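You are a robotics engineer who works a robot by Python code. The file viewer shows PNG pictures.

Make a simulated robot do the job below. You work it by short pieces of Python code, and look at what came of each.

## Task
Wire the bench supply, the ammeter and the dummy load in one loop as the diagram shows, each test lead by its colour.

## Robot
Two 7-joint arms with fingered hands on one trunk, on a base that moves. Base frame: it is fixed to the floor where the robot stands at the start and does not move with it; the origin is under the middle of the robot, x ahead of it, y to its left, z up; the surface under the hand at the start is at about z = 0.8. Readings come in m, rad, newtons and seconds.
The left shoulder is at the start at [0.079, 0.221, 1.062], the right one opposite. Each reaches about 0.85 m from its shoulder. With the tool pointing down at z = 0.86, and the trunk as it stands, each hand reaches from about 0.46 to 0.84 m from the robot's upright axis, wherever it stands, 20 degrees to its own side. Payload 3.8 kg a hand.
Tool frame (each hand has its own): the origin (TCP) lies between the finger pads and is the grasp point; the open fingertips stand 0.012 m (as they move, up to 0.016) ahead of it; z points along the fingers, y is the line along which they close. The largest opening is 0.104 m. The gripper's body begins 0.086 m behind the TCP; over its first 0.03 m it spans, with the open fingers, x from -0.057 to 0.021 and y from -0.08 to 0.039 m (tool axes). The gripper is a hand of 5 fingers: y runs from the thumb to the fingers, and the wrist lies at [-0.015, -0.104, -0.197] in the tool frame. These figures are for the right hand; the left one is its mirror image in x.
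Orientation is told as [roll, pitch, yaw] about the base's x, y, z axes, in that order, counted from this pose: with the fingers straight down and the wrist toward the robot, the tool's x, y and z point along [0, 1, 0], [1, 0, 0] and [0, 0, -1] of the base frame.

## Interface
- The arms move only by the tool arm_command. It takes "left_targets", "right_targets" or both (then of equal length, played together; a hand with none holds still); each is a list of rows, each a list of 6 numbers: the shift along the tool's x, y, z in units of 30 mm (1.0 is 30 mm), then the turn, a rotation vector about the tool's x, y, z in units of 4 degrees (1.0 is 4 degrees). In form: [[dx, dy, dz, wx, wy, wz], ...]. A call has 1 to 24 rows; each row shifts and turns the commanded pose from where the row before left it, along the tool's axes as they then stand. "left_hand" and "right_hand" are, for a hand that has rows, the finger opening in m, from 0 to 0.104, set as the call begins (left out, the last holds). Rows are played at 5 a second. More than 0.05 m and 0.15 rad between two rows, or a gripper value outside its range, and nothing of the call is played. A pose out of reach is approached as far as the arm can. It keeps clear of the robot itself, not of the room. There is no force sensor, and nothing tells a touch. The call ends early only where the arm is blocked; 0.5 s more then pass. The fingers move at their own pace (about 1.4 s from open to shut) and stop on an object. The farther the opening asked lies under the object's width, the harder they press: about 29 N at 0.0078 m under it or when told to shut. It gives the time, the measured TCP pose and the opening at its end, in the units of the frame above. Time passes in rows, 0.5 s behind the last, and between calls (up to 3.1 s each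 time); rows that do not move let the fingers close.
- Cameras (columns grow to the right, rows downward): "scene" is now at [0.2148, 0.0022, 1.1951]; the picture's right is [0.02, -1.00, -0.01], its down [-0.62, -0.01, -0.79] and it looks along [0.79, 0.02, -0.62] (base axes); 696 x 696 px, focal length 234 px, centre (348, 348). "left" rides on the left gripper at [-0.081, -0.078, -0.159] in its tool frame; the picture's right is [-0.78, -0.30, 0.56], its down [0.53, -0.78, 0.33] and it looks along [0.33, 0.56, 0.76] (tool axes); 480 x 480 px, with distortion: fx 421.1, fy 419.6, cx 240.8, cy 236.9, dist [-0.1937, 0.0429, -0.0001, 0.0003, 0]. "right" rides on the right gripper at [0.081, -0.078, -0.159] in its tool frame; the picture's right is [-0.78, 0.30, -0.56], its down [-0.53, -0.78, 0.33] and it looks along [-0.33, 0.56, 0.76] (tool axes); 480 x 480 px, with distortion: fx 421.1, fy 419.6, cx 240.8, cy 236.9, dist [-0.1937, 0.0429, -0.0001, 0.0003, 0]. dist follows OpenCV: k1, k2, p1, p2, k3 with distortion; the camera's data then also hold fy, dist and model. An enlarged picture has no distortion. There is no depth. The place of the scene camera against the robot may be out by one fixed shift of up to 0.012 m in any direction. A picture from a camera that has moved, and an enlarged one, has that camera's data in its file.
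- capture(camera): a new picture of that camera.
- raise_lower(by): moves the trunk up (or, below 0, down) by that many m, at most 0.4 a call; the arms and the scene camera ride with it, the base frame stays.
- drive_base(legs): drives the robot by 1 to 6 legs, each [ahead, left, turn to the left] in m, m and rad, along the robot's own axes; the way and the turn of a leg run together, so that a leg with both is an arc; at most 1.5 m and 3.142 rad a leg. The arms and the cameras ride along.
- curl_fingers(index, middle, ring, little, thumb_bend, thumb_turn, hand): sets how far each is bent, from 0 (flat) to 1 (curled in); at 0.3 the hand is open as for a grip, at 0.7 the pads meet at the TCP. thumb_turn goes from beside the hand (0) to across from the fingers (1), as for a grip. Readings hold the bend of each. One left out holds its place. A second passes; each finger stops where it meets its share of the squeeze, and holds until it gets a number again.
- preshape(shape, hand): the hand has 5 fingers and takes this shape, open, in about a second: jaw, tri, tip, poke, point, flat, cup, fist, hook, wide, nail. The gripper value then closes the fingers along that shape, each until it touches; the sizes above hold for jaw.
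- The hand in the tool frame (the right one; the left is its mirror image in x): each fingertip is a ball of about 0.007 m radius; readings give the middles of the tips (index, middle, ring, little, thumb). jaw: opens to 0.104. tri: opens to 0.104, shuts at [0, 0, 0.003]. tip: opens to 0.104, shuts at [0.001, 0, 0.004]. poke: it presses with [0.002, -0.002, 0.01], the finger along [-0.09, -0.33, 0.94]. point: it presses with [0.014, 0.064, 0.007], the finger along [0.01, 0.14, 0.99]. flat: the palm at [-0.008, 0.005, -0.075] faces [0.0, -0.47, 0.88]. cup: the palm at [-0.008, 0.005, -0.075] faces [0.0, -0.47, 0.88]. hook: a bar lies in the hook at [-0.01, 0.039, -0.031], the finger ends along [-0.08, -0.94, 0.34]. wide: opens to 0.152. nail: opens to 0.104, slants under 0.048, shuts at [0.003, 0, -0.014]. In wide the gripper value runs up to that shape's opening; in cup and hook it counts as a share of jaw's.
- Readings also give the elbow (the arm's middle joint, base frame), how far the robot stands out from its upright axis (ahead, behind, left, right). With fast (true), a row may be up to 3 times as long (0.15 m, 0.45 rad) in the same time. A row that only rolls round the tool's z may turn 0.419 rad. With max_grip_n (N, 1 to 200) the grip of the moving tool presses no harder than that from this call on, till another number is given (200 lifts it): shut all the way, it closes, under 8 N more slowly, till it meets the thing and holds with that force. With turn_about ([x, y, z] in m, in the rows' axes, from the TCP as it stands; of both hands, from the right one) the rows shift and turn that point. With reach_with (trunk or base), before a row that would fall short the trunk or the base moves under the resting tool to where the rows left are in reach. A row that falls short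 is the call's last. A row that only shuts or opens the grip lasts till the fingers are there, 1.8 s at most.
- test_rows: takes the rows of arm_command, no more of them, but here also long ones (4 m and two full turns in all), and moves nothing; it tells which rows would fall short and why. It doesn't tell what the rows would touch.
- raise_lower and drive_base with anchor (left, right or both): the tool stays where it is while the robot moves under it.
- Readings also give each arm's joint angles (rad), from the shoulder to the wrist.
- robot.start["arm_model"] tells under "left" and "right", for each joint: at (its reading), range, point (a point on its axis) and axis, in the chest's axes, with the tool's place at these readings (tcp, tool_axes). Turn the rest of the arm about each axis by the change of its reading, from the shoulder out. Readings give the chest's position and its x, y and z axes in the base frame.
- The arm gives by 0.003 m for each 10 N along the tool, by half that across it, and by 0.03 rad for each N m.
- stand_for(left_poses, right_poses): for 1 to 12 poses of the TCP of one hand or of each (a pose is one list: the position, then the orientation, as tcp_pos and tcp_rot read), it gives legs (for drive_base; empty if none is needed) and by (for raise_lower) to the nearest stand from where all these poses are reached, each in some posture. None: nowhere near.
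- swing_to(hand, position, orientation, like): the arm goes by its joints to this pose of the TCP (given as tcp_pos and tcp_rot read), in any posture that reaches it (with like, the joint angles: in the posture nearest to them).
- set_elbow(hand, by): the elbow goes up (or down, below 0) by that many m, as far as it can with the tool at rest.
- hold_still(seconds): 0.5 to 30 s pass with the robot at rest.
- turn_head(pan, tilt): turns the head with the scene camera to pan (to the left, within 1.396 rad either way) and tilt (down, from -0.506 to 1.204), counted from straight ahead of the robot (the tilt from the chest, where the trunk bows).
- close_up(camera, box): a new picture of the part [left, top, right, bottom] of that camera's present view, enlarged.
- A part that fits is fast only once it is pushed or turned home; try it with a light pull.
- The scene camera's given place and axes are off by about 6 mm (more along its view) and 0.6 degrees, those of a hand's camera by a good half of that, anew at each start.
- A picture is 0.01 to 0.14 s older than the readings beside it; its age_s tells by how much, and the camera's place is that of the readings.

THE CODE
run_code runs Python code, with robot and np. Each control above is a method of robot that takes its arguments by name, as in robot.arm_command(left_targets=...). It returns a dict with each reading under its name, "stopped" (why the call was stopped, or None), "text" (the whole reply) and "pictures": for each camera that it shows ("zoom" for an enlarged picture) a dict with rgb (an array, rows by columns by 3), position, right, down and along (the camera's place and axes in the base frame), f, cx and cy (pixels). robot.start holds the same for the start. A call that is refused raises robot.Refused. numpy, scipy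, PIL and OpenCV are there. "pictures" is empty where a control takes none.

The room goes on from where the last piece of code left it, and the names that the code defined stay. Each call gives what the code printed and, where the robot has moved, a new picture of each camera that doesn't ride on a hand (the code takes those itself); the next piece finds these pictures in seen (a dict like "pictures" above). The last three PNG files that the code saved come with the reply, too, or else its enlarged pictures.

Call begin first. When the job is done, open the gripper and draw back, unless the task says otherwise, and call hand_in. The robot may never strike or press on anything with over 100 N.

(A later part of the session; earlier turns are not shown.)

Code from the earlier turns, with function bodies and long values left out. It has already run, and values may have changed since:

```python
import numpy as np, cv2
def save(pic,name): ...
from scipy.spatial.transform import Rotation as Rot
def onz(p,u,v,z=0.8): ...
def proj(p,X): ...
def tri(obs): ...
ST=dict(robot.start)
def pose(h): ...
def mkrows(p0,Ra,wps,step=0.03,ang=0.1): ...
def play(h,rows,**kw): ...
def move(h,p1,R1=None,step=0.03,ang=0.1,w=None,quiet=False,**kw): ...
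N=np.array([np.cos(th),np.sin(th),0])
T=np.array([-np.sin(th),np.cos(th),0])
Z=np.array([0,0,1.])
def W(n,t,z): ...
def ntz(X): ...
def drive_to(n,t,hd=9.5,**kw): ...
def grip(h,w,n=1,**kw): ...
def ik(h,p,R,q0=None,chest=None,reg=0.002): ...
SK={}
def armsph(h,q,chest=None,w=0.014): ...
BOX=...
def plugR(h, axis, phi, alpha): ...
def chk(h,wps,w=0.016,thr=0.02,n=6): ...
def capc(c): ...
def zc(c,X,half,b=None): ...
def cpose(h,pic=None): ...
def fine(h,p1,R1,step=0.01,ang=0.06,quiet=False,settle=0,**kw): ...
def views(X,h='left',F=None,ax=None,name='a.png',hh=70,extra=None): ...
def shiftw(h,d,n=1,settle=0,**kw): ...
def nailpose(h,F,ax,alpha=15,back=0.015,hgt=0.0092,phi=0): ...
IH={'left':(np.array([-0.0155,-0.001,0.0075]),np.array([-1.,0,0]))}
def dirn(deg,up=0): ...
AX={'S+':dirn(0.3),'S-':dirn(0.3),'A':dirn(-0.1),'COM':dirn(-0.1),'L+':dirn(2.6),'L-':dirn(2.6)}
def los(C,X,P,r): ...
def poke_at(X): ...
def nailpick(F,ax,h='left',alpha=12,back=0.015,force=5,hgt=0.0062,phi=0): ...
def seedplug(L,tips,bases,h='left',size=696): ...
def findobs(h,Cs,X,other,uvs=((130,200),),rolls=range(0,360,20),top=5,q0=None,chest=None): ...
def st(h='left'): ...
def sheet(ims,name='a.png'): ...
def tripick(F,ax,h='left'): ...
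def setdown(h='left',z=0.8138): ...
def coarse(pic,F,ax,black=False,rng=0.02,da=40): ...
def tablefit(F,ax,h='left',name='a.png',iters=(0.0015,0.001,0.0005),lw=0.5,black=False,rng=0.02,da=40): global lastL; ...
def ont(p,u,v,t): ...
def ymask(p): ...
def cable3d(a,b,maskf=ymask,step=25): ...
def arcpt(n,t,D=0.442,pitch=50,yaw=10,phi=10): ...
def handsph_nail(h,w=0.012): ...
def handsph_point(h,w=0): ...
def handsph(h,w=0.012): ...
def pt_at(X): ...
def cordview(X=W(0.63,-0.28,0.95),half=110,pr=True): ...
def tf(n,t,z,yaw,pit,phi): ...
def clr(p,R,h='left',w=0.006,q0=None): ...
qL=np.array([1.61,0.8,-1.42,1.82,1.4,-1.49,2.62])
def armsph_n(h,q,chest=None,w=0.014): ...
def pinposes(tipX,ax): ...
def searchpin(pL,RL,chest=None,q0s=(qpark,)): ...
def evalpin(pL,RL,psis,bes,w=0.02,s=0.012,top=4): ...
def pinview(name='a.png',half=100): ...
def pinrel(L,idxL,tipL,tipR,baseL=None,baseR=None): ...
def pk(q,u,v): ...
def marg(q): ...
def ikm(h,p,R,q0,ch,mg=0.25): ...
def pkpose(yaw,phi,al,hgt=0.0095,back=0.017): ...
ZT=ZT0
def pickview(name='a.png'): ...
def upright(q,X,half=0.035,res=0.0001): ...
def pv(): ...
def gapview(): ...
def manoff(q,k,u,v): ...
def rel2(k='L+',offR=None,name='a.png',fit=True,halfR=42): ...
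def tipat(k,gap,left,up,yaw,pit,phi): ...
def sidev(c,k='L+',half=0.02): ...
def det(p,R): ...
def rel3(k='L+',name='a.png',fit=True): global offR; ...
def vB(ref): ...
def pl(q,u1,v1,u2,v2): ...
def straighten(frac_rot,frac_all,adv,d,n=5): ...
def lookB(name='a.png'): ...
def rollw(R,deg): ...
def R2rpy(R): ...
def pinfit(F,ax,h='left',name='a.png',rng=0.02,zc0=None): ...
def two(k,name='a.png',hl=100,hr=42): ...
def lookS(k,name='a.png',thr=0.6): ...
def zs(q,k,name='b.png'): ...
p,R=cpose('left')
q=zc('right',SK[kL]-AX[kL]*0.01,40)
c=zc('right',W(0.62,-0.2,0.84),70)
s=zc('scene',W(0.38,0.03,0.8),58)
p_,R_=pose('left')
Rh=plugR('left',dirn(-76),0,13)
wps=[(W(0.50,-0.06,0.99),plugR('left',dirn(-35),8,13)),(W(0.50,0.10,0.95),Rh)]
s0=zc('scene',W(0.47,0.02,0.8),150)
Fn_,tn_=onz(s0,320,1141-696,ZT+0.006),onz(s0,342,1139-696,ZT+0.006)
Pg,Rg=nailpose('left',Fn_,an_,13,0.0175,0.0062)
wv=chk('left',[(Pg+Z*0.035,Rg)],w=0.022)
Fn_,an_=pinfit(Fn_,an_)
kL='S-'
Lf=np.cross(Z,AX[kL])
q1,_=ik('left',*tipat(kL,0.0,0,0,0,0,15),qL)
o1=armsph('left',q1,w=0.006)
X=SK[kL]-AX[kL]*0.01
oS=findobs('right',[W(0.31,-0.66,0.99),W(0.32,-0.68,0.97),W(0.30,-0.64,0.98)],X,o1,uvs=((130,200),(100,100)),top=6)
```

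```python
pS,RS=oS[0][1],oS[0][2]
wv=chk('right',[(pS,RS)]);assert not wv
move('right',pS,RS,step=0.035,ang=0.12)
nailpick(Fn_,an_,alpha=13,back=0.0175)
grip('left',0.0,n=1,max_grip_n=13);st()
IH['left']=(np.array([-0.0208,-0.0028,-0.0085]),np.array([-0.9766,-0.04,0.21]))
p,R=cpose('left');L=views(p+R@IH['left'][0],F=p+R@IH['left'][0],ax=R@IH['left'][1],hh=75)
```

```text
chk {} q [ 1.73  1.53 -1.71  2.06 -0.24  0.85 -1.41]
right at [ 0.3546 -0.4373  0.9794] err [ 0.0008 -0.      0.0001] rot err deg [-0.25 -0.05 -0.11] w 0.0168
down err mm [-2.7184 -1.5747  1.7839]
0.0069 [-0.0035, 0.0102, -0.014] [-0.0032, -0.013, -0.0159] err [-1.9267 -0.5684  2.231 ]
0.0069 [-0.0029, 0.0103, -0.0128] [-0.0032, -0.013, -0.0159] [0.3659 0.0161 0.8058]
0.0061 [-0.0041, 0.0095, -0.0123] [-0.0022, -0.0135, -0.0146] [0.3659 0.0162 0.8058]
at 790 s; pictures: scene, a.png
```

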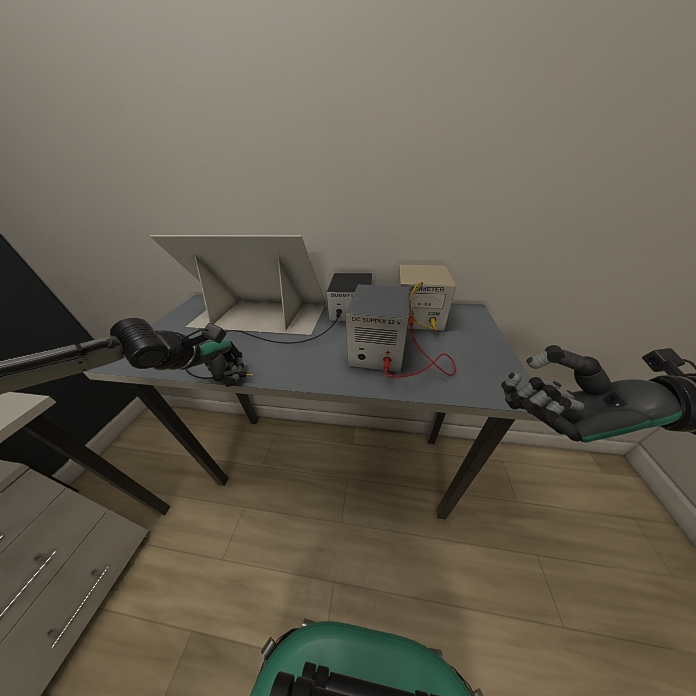

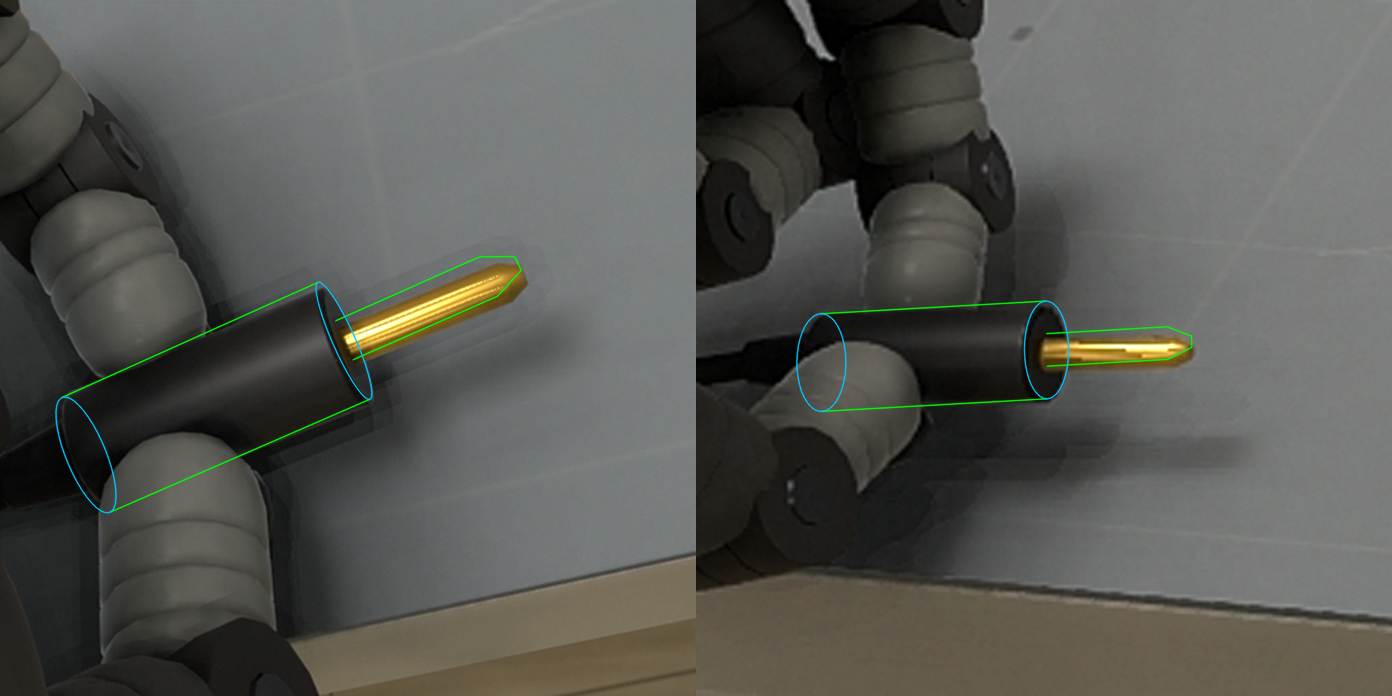

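```python
seedplug(L,[(525,278),(497,350)],[(347,345),(348,353)])
path=[(0.41,-0.05,0.835,-85,0,0),(0.425,-0.16,0.84,-90,0,3),(0.405,-0.20,0.845,-70,0,6),(0.395,-0.25,0.85,-35,0,12)]
wps=[tf(*x) for x in path]+[tipat(kL,0.022,0,0.002,0,0,15)]
for i in range(len(wps)):wv=chk('left',wps[:i+1],w=0.006,thr=0.016)
```

```text
[0.0002, 0.0002] [0.0001, 0.0001] (array([-0.021 , -0.0036, -0.0088]), array([-0.9666, -0.068 ,  0.2469]))
chk {'table': (0.0139, 'index')} q [ 2.05  1.23 -2.03  1.8   1.23 -0.71  0.99]
chk {'table': (0.0139, 'index')} q [ 2.03  0.95 -2.    1.75  1.25 -0.78  1.13]
chk {'table': (0.0139, 'index')} q [ 2.05  0.85 -1.98  1.88  1.08 -1.07  1.72]
chk {'table': (0.0139, 'index')} q [ 2.02  0.56 -1.9   1.79  1.23 -1.46  2.39]
chk {'table': (0.0139, 'index')} q [ 1.95  0.35 -1.84  1.57  1.41 -1.68  2.95]
at 790 s; pictures: none, as the robot has not moved
```

```python
move('left',*wps[0],step=0.012,ang=0.07)
drive_to(-0.19,-0.41,9.5,anchor='right');print(ST['stopped']);st();print(ntz(pose('right')[0]))
wv=chk('left',wps[1:],w=0.006,thr=0.012);assert not wv
play('left',mkrows(*pose('left'),wps[1:],0.012,0.07)+[[0.]*6]*2);st();print(ST['left_joint angles'])
a,c=two(kL)
save(zc('scene',W(0.44,-0.1,0.8),130),'b.png')
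```

```text
left at [0.4091 0.0357 0.8217] err [-0.0012 -0.0011  0.0004] rot err deg [-0.18 -0.18  0.05] w 0.0061
base n,t,hd [-0.1888 -0.4116] 9.281916281119337
None
0.0061 [-0.0041, 0.0095, -0.0123] [-0.0024, -0.0129, -0.0158] [ 0.4107 -0.1126  0.8209]
[ 0.2785 -0.4897  0.9779]
chk {} q [ 1.98  0.58 -1.87  1.71  1.36 -1.64  2.87]
0.0057 [-0.0043, 0.0084, -0.014] [-0.0033, -0.0125, -0.0144] [ 0.3743 -0.2666  0.8269]
[1.991, 0.583, -1.878, 1.719, 1.365, -1.646, 2.871]
left socket S- score 0.45 r 0.0104 rms 0.95 shift mm [ 0.25 -9.71 -2.08]
right socket S- score 0.73 r 0.0097 rms 0.97 shift mm [ 0.6  -0.91 -2.33]
at 800 s; pictures: scene, a.png, b.png
```

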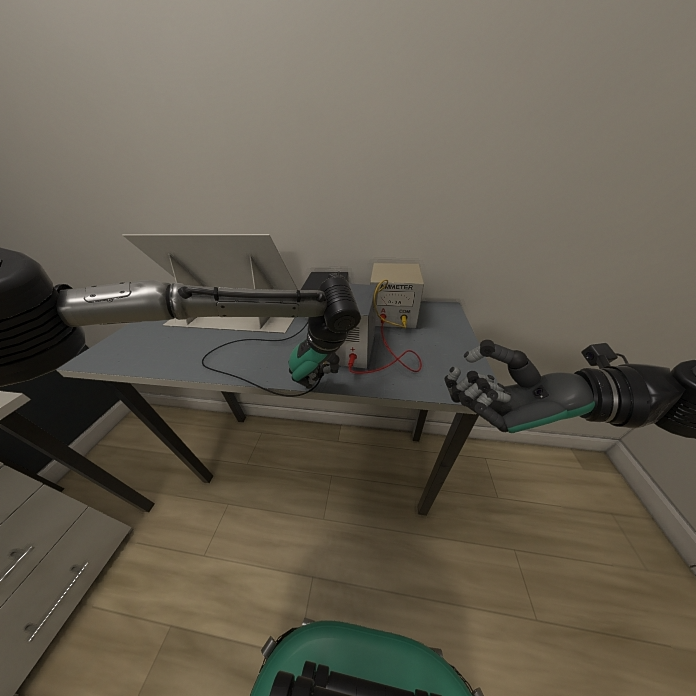

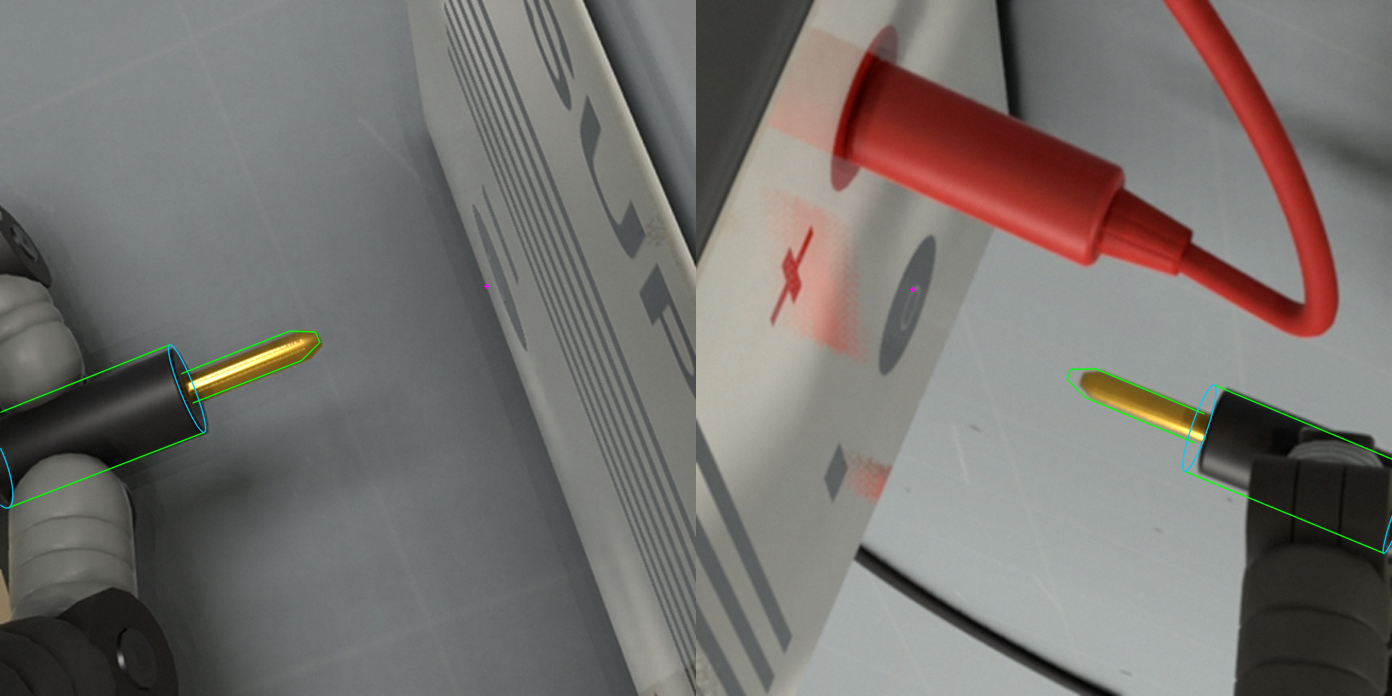

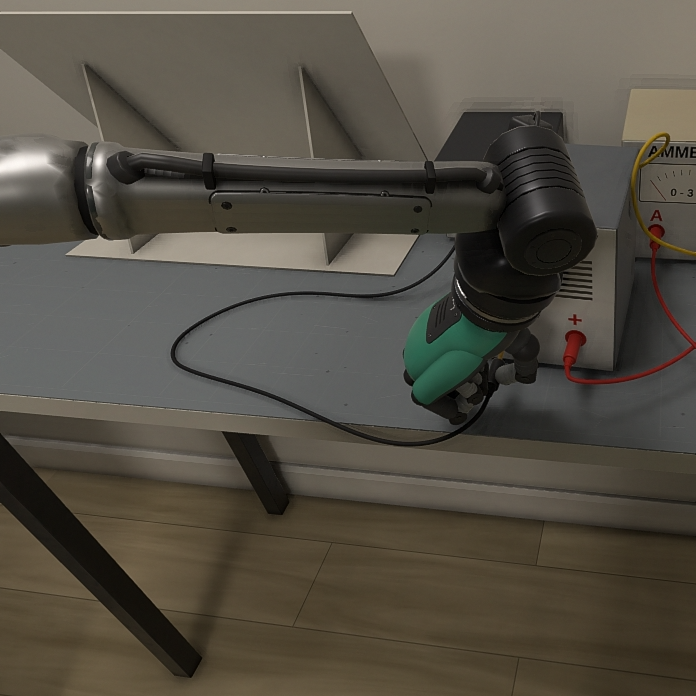

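```python
a2,c2=dict(a),dict(c)
a2['position']=a['position']+manoff(a,kL,500,278);c2['position']=c['position']+manoff(c,kL,211,305)
tp,e1=tri([pk(a2,321,340),pk(c2,384,381)]);bs,e2=tri([pk(a2,190,389),pk(c2,509,429)])
B=np.stack([AX[kL],Lf,Z],1);d=(tp-bs)/np.linalg.norm(tp-bs)
print('tip',(tp-SK[kL])@B*1e3,e1,'dir',np.degrees(d@B)[1:],e2)
n1=pl(a2,190,389,321,340);n2=pl(c2,509,429,384,381);d=np.cross(n1,n2);d/=np.linalg.norm(d);d*=np.sign(d@N);print(np.degrees(d@B)[1:])
dl=SK[kL]-AX[kL]*0.005-tp
shiftw('left',dl,n=4,settle=2);st()
a,q=lookS(kL);zs(q,kL)
```

```text
tip [-23.4692   0.9363   0.1861] [0.0, 0.0] dir [-0.7379  1.4682] [0.0006, 0.0006]
[-1.3195  2.2051]
0.0057 [-0.0043, 0.0084, -0.014] [-0.0033, -0.0125, -0.0144] [ 0.3934 -0.2686  0.8262]
score 0.71 w 0.0057 [ 0.3934 -0.2686  0.8262] to cam [ 0.005  -0.9531  0.3026] px per mm along sight 4.57
V [ 0.0016 -0.3026 -0.9531]
V [ 0.0016 -0.3026 -0.9531]
at 802 s; pictures: scene, a.png, b.png
```

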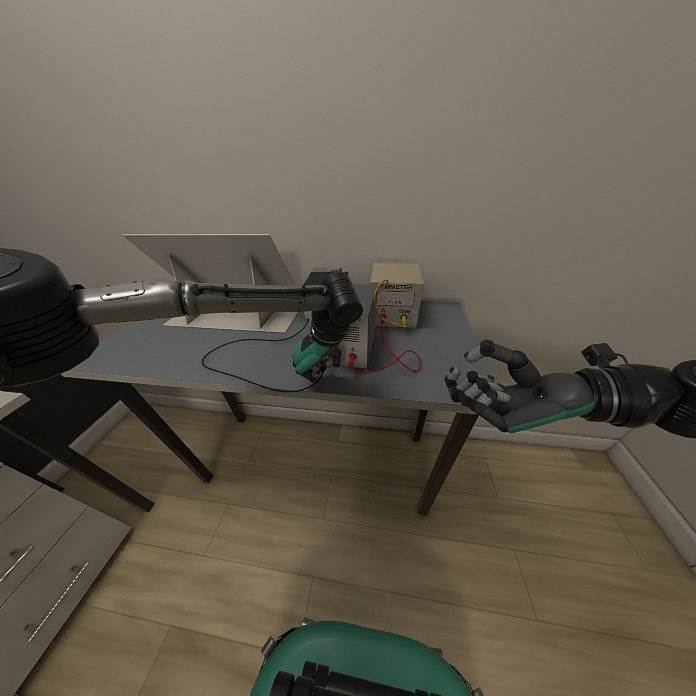

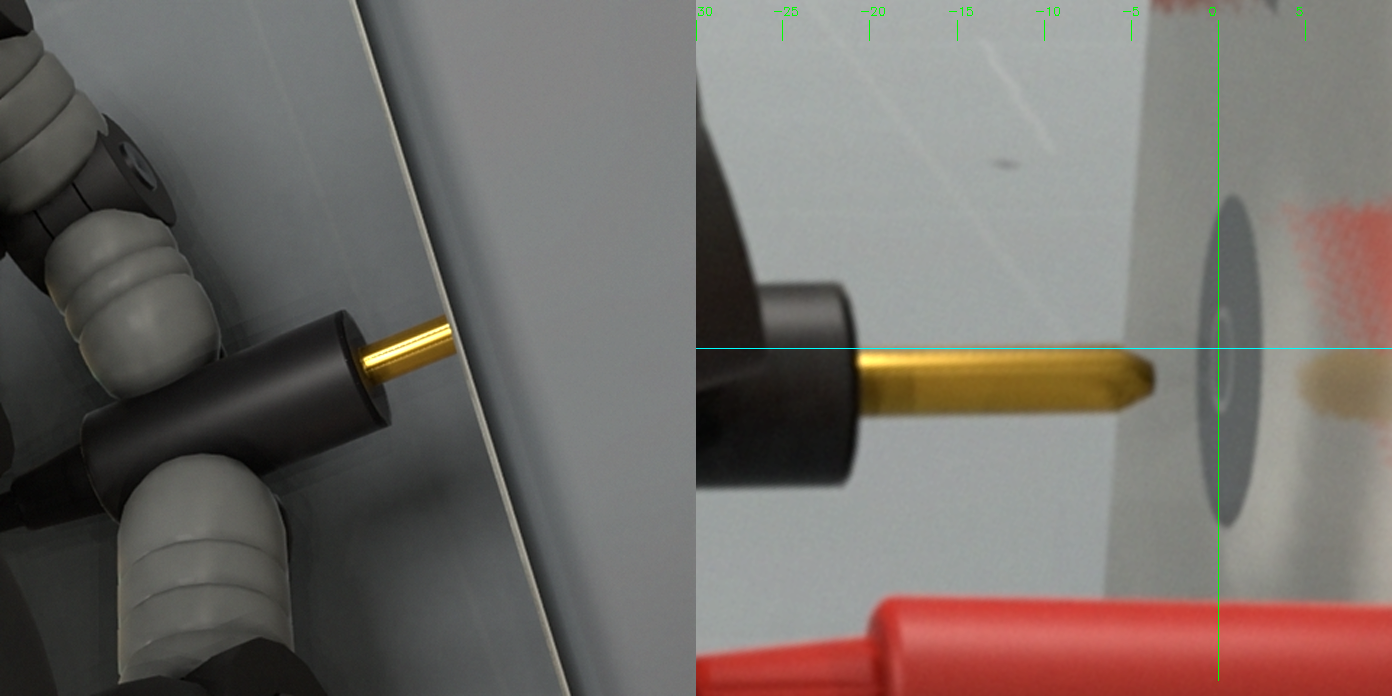

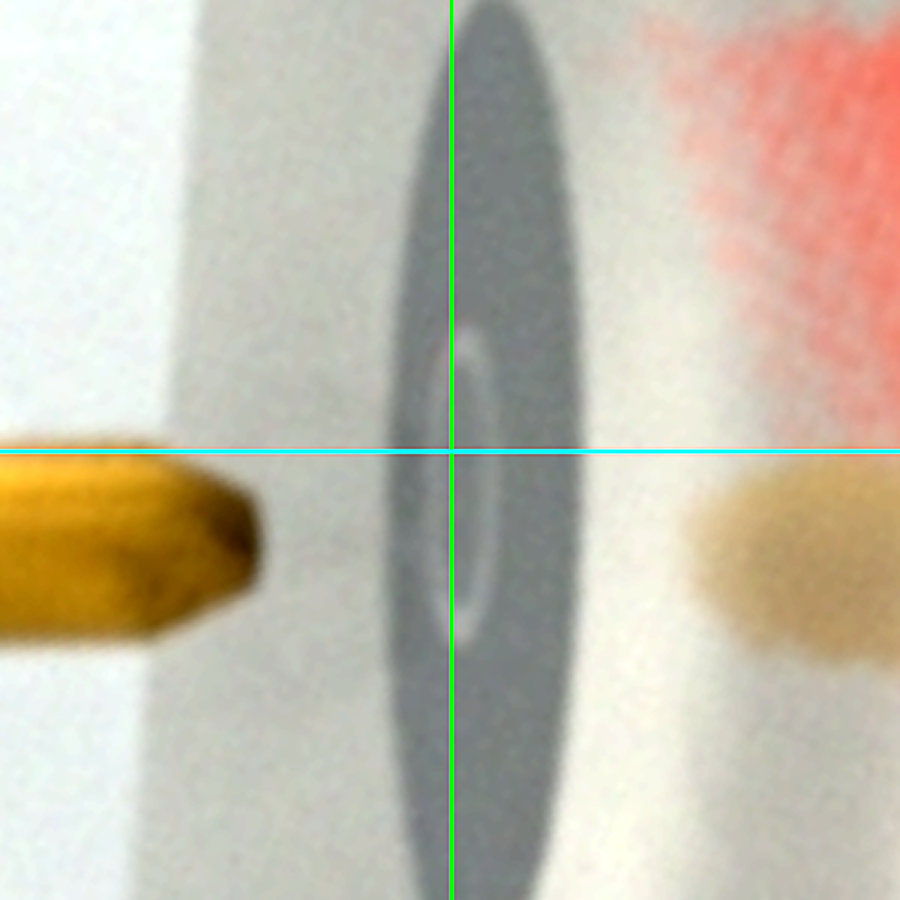

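```python
k_=a['rgb'].shape[0]/696
e1_,e2_=onz(a,352*k_,0.5*k_,0.952),onz(a,570*k_,695*k_,0.952);dd=ntz(e1_-e2_);print('left cam edge yaw',np.degrees(np.arctan2(-dd[0],dd[1])),ntz(e1_),ntz(e2_))
al=capc('left');ar=capc('right');s=zc('scene',W(0.5,-0.33,0.9),58)
def drawbox(q,lo,hi,size=696):
    im=np.clip(cv2.resize(q['rgb'],(size,size),interpolation=cv2.INTER_CUBIC)*1.3,0,255).astype(np.uint8);k=size/q['rgb'].shape[0]
    cs=[(lo[0],lo[1]),(lo[0],hi[1]),(hi[0],hi[1]),(hi[0],lo[1])]
    for i in range(4):
        for A_,B_ in [((*cs[i],hi[2]),(*cs[(i+1)%4],hi[2])),((*cs[i],hi[2]),(*cs[i],0.8))]:
            pts=np.array([W(*A_)+(W(*B_)-W(*A_))*t for t in np.linspace(0,1,12)]);uv=proj(q,pts)*k
            if np.abs(uv).max()<3000:cv2.polylines(im,[np.round(uv).astype(np.int32)],False,(0,255,0),1,cv2.LINE_AA)
    return im
sheet([drawbox(x,*BOX['supply']) for x in(al,ar,s)])
```

```text
left cam edge yaw -3.377876267065734 [ 0.4339 -0.2733  0.952 ] [ 0.4324 -0.298   0.952 ]
at 802 s; pictures: a.png
```

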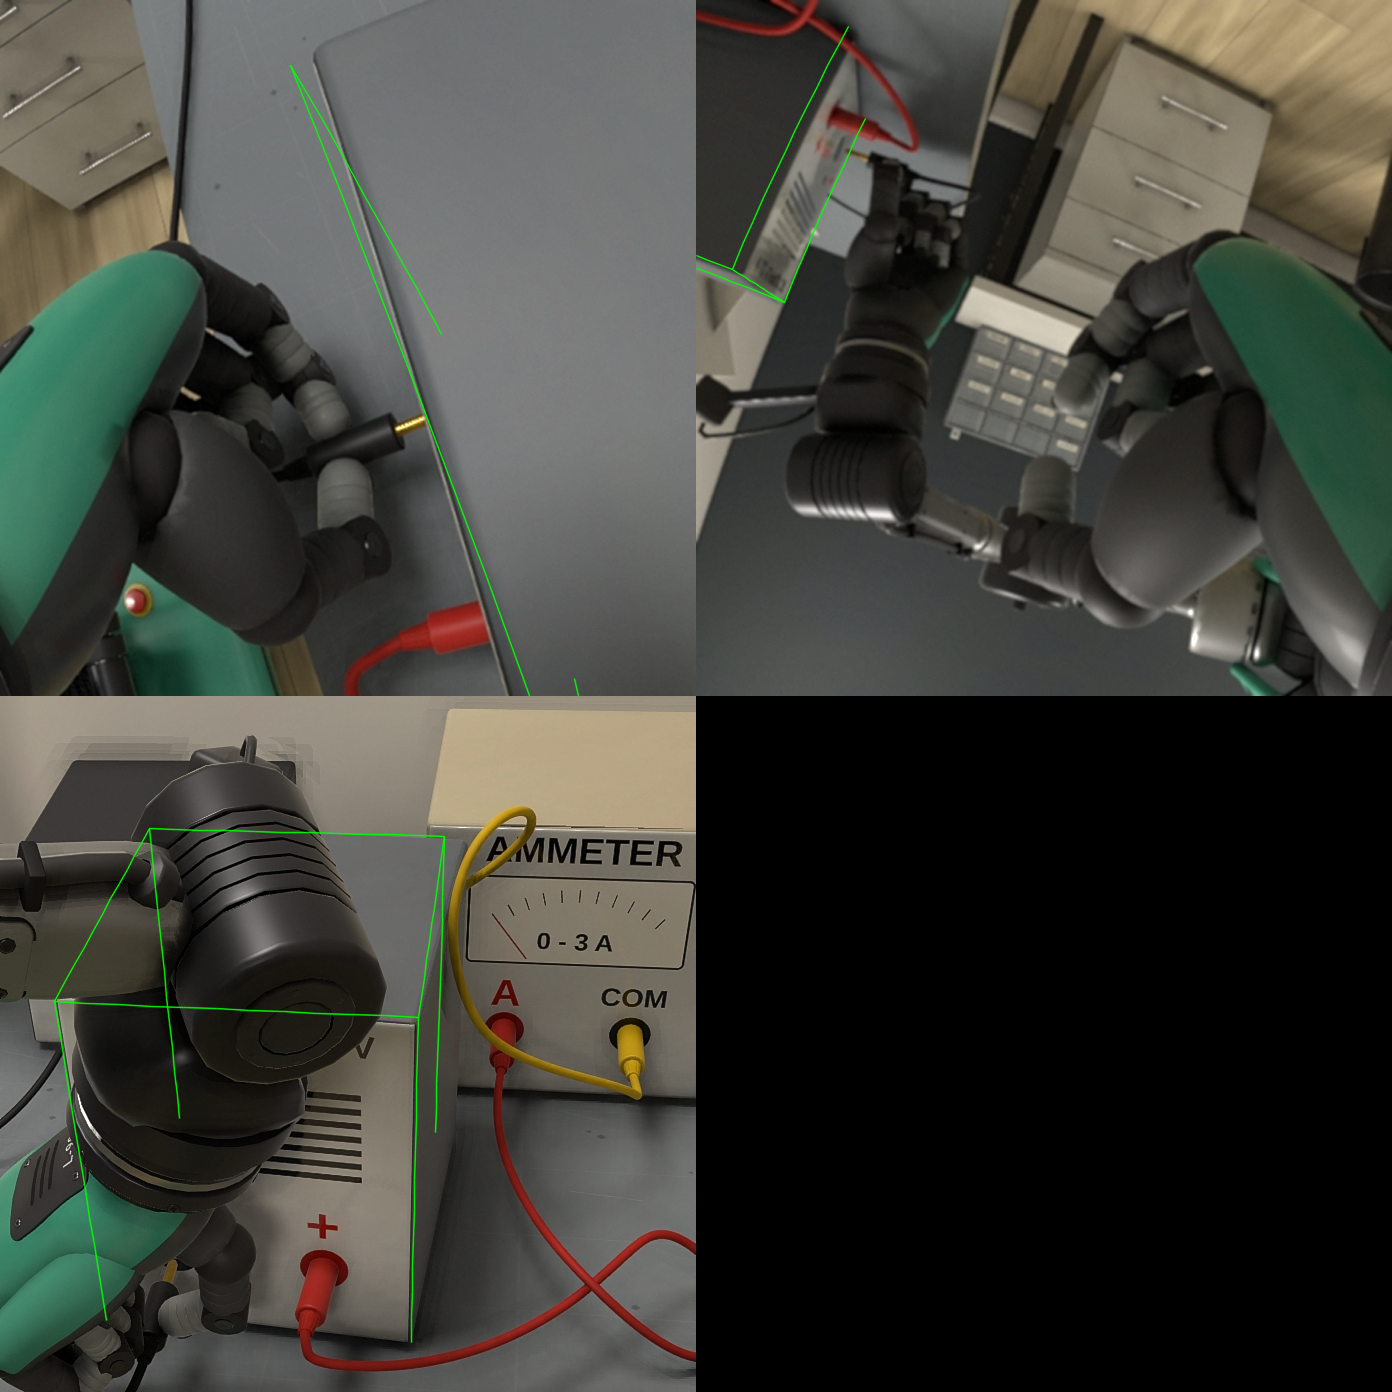

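```python
AXold=AX[kL].copy();AX['S-']=dirn(-3.5);AX['S+']=dirn(-3.5);Lf=np.cross(Z,AX[kL])
BOX['supply']=([0.429,-0.371,0.8],[0.586,-0.2335,0.952])
p,R=cpose('left');tipw=p+R@(IH['left'][0]+IH['left'][1]*0.018)
dcur=dirn(-0.7,1.6);dR=Rot.from_rotvec(np.cross(dcur,AX[kL])).as_matrix()
Vv=W(0,-0.3026,-0.9531)
p1=tipw+dR@(p-tipw)-Vv*0.0011+AX[kL]*0.002-T*0.0002
play('left',mkrows(p,R,[(p1,dR@R)],0.002,0.02)+[[0.]*6]*2);st()
a,q=lookS(kL);zs(q,kL)
```

```text
0.0062 [-0.0045, 0.0083, -0.0127] [-0.0028, -0.0127, -0.0157] [ 0.3951 -0.2677  0.8281]
score 0.57 w 0.0062 [ 0.3951 -0.2677  0.8281] to cam [-0.0581 -0.9507  0.3045] px per mm along sight 3.44
V [-0.0186 -0.304  -0.9525]
V [-0.0186 -0.304  -0.9525]
at 803 s; pictures: scene, a.png, b.png
```

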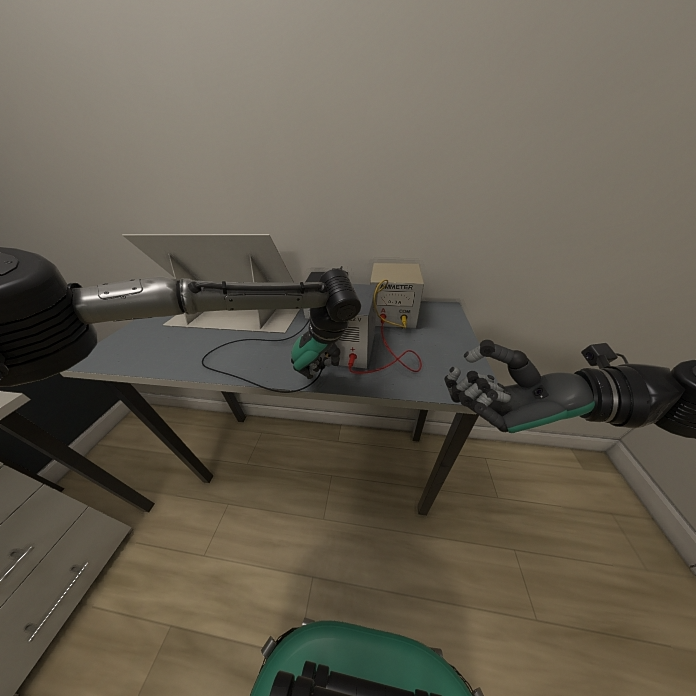

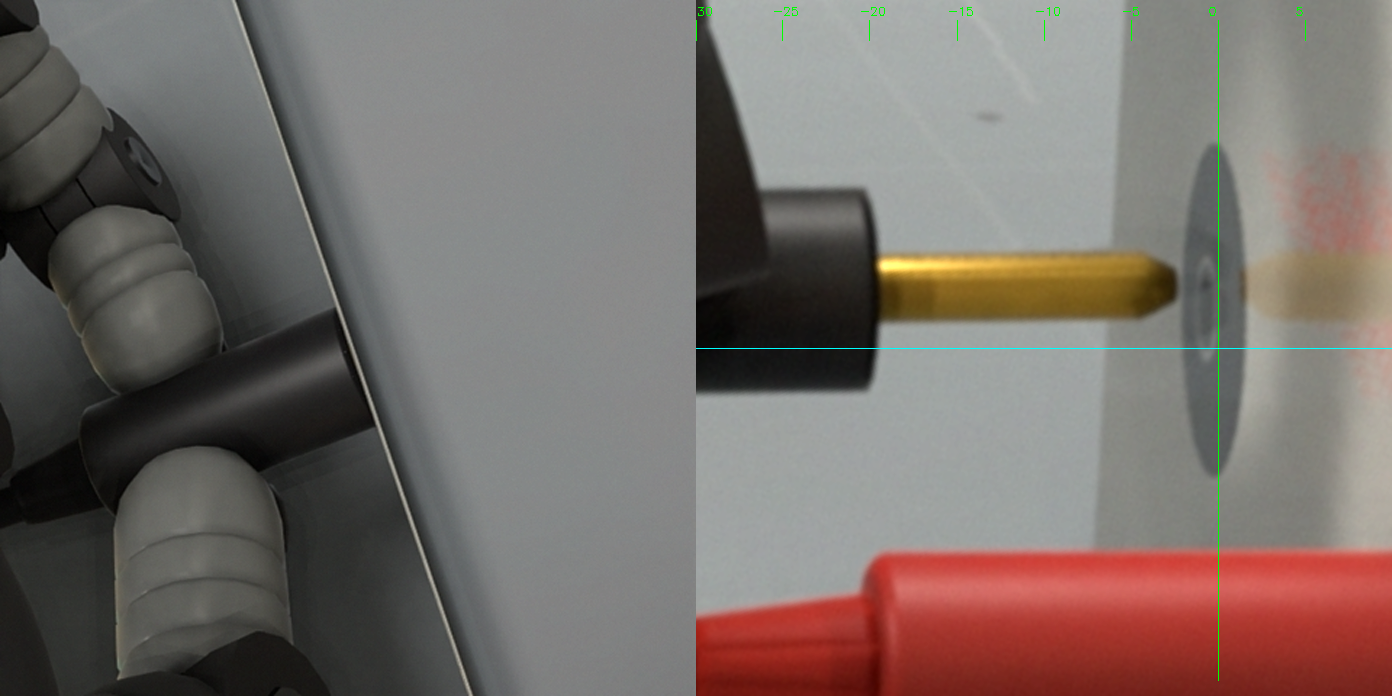

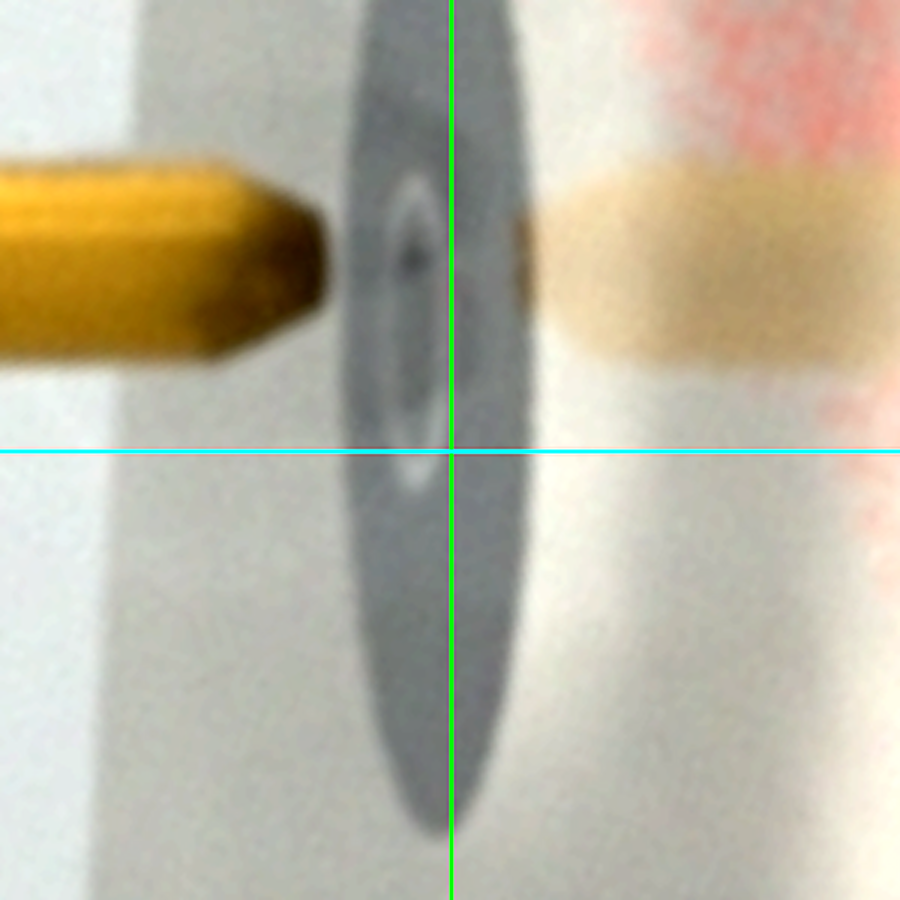

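```python
shiftw('left',-Lf*0.0013-Z*0.0008,n=1,settle=3);st()
a,q=lookS(kL);zs(q,kL)
```

```text
0.0062 [-0.0045, 0.0083, -0.0127] [-0.0028, -0.0127, -0.0157] [ 0.3944 -0.2683  0.8267]
score 0.59 w 0.0062 [ 0.3944 -0.2683  0.8267] to cam [-0.0581 -0.9507  0.3047] px per mm along sight 3.44
V [-0.0186 -0.3042 -0.9524]
V [-0.0186 -0.3042 -0.9524]
at 804 s; pictures: scene, a.png, b.png
```

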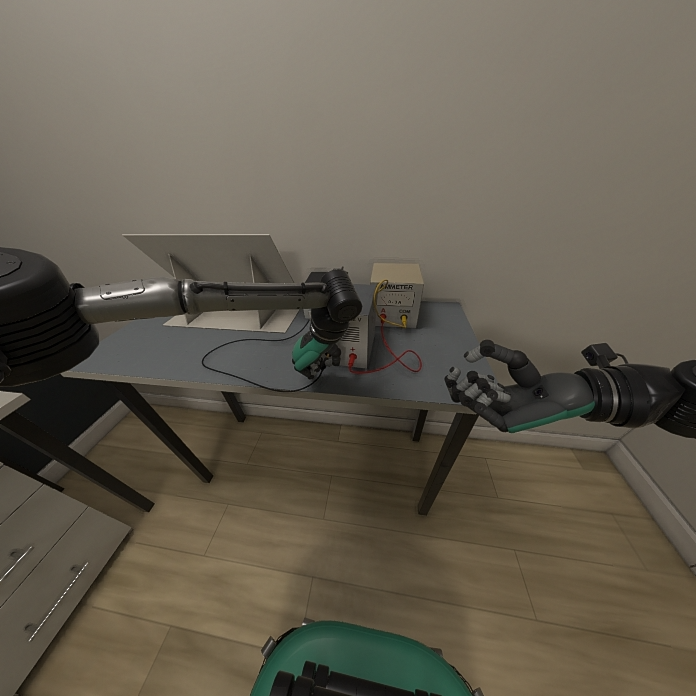

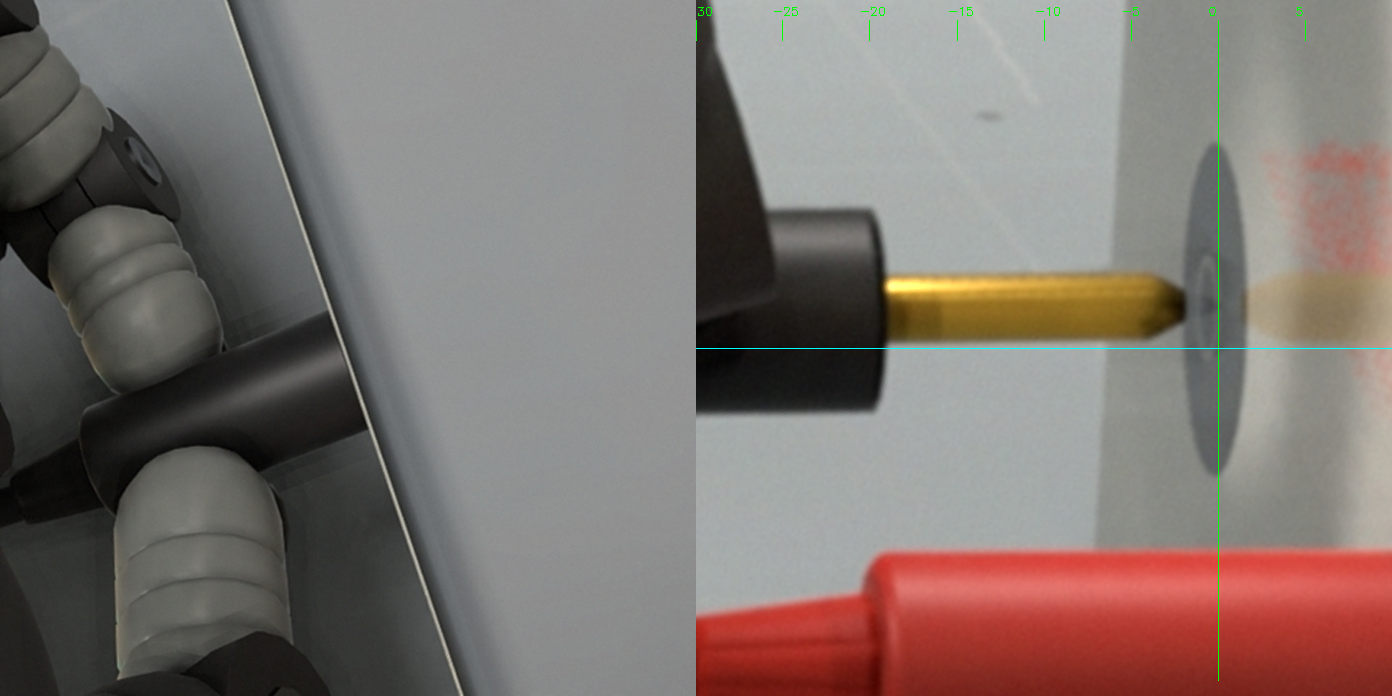

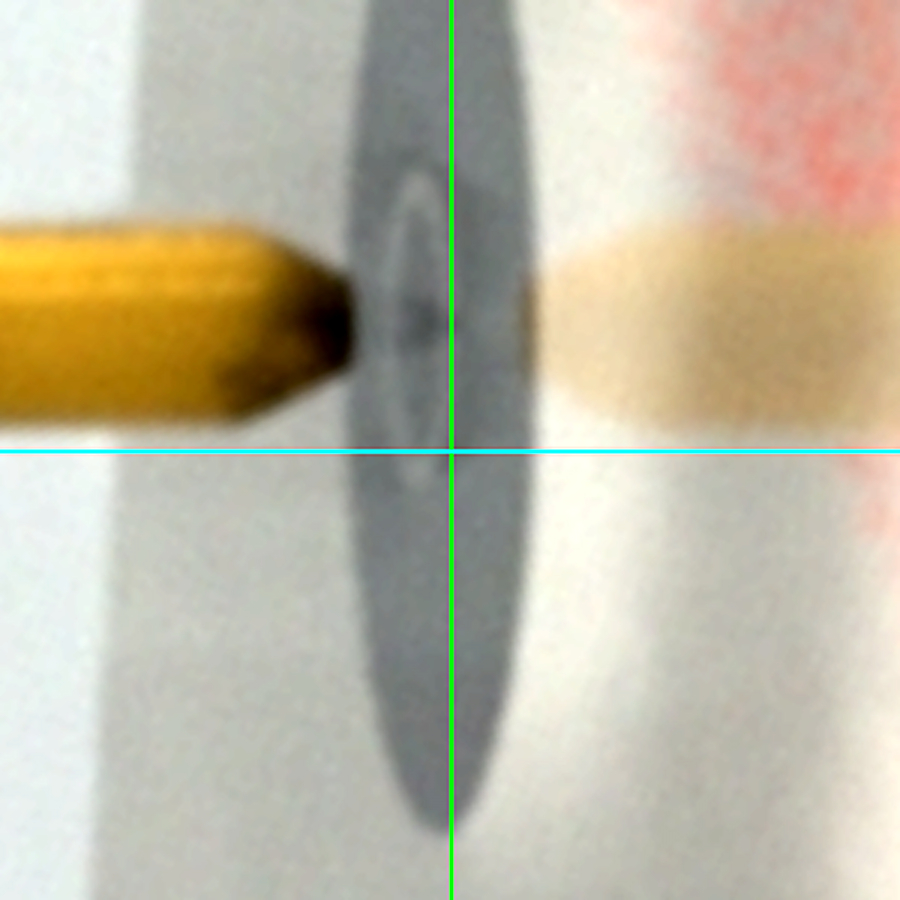

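```python
shiftw('left',AX[kL]*0.008,n=6,settle=1);st()
a,q=lookS(kL,thr=0.9)
```

```text
0.0062 [-0.0045, 0.0083, -0.0127] [-0.0028, -0.0127, -0.0157] [ 0.4023 -0.2697  0.8279]
score 0.64 w 0.0062 [ 0.4023 -0.2697  0.8279] to cam [-0.0581 -0.9506  0.3049] px per mm along sight 3.45
V [-0.0186 -0.3044 -0.9524]
at 805 s; pictures: scene, a.png
```

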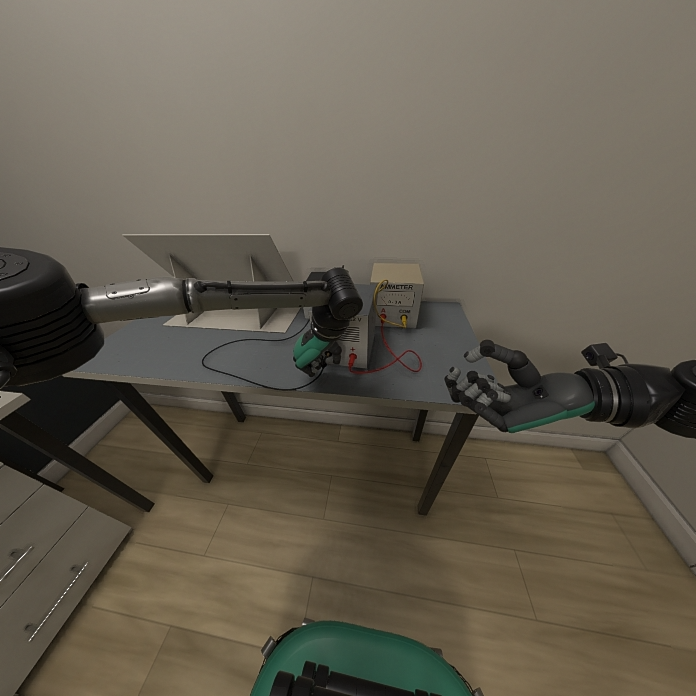

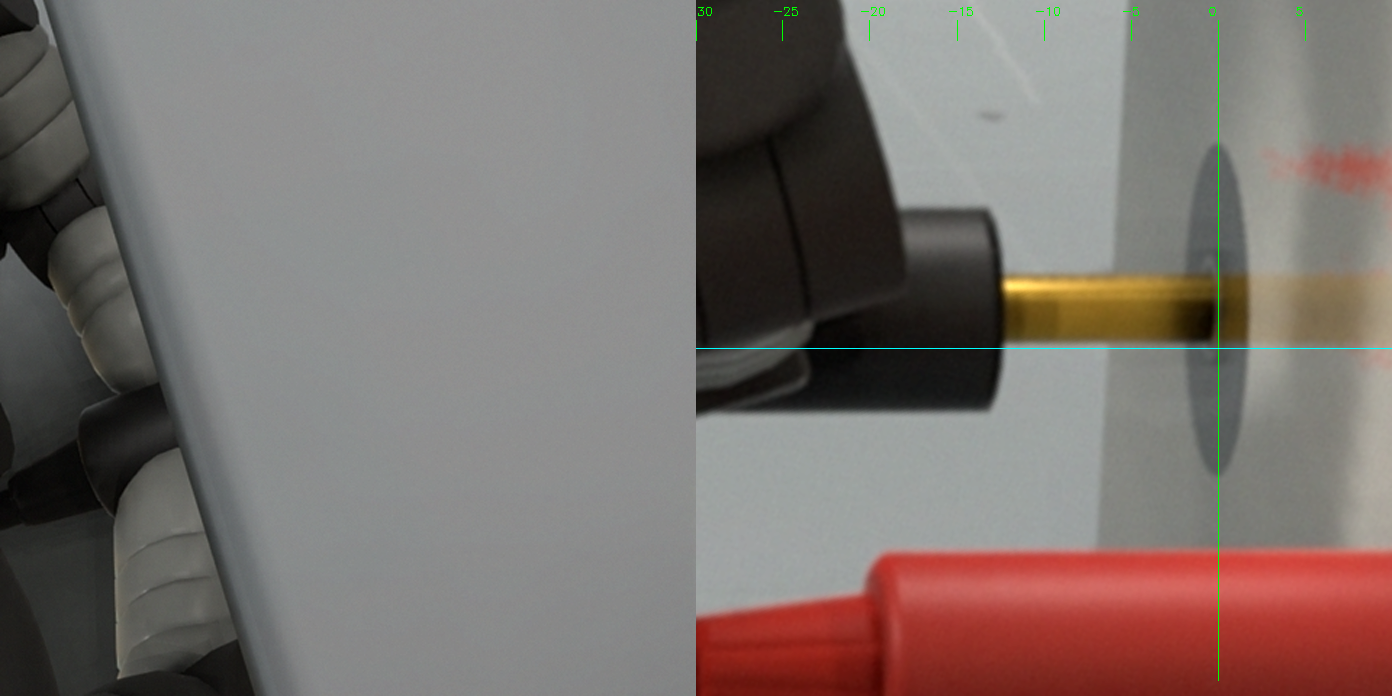

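```python
shiftw('left',AX[kL]*0.008,n=5);grip('left',0.0,n=2,max_grip_n=25);st()
shiftw('left',AX[kL]*0.005,n=4,settle=1);st()
a,q=lookS(kL,'b.png',thr=0.9)
shiftw('left',AX[kL]*0.0035,n=3,settle=1);st()
a,q=lookS(kL,thr=0.9)
```

```text
0.0049 [-0.0039, 0.008, -0.014] [-0.0021, -0.0123, -0.0156] [ 0.4101 -0.2689  0.8274]
0.0049 [-0.0039, 0.008, -0.014] [-0.0021, -0.0123, -0.0156] [ 0.4115 -0.2694  0.8282]
score 0.54 w 0.0049 [ 0.4115 -0.2694  0.8282] to cam [-0.0582 -0.9513  0.3028] px per mm along sight 3.47
V [-0.0185 -0.3022 -0.9531]
0.0049 [-0.0039, 0.008, -0.014] [-0.0021, -0.0123, -0.0156] [ 0.4154 -0.2691  0.8269]
score 0.49 w 0.0049 [ 0.4154 -0.2691  0.8269] to cam [-0.0582 -0.9514  0.3025] px per mm along sight 3.47
V [-0.0185 -0.302  -0.9531]
at 809 s; pictures: scene, b.png, a.png
```

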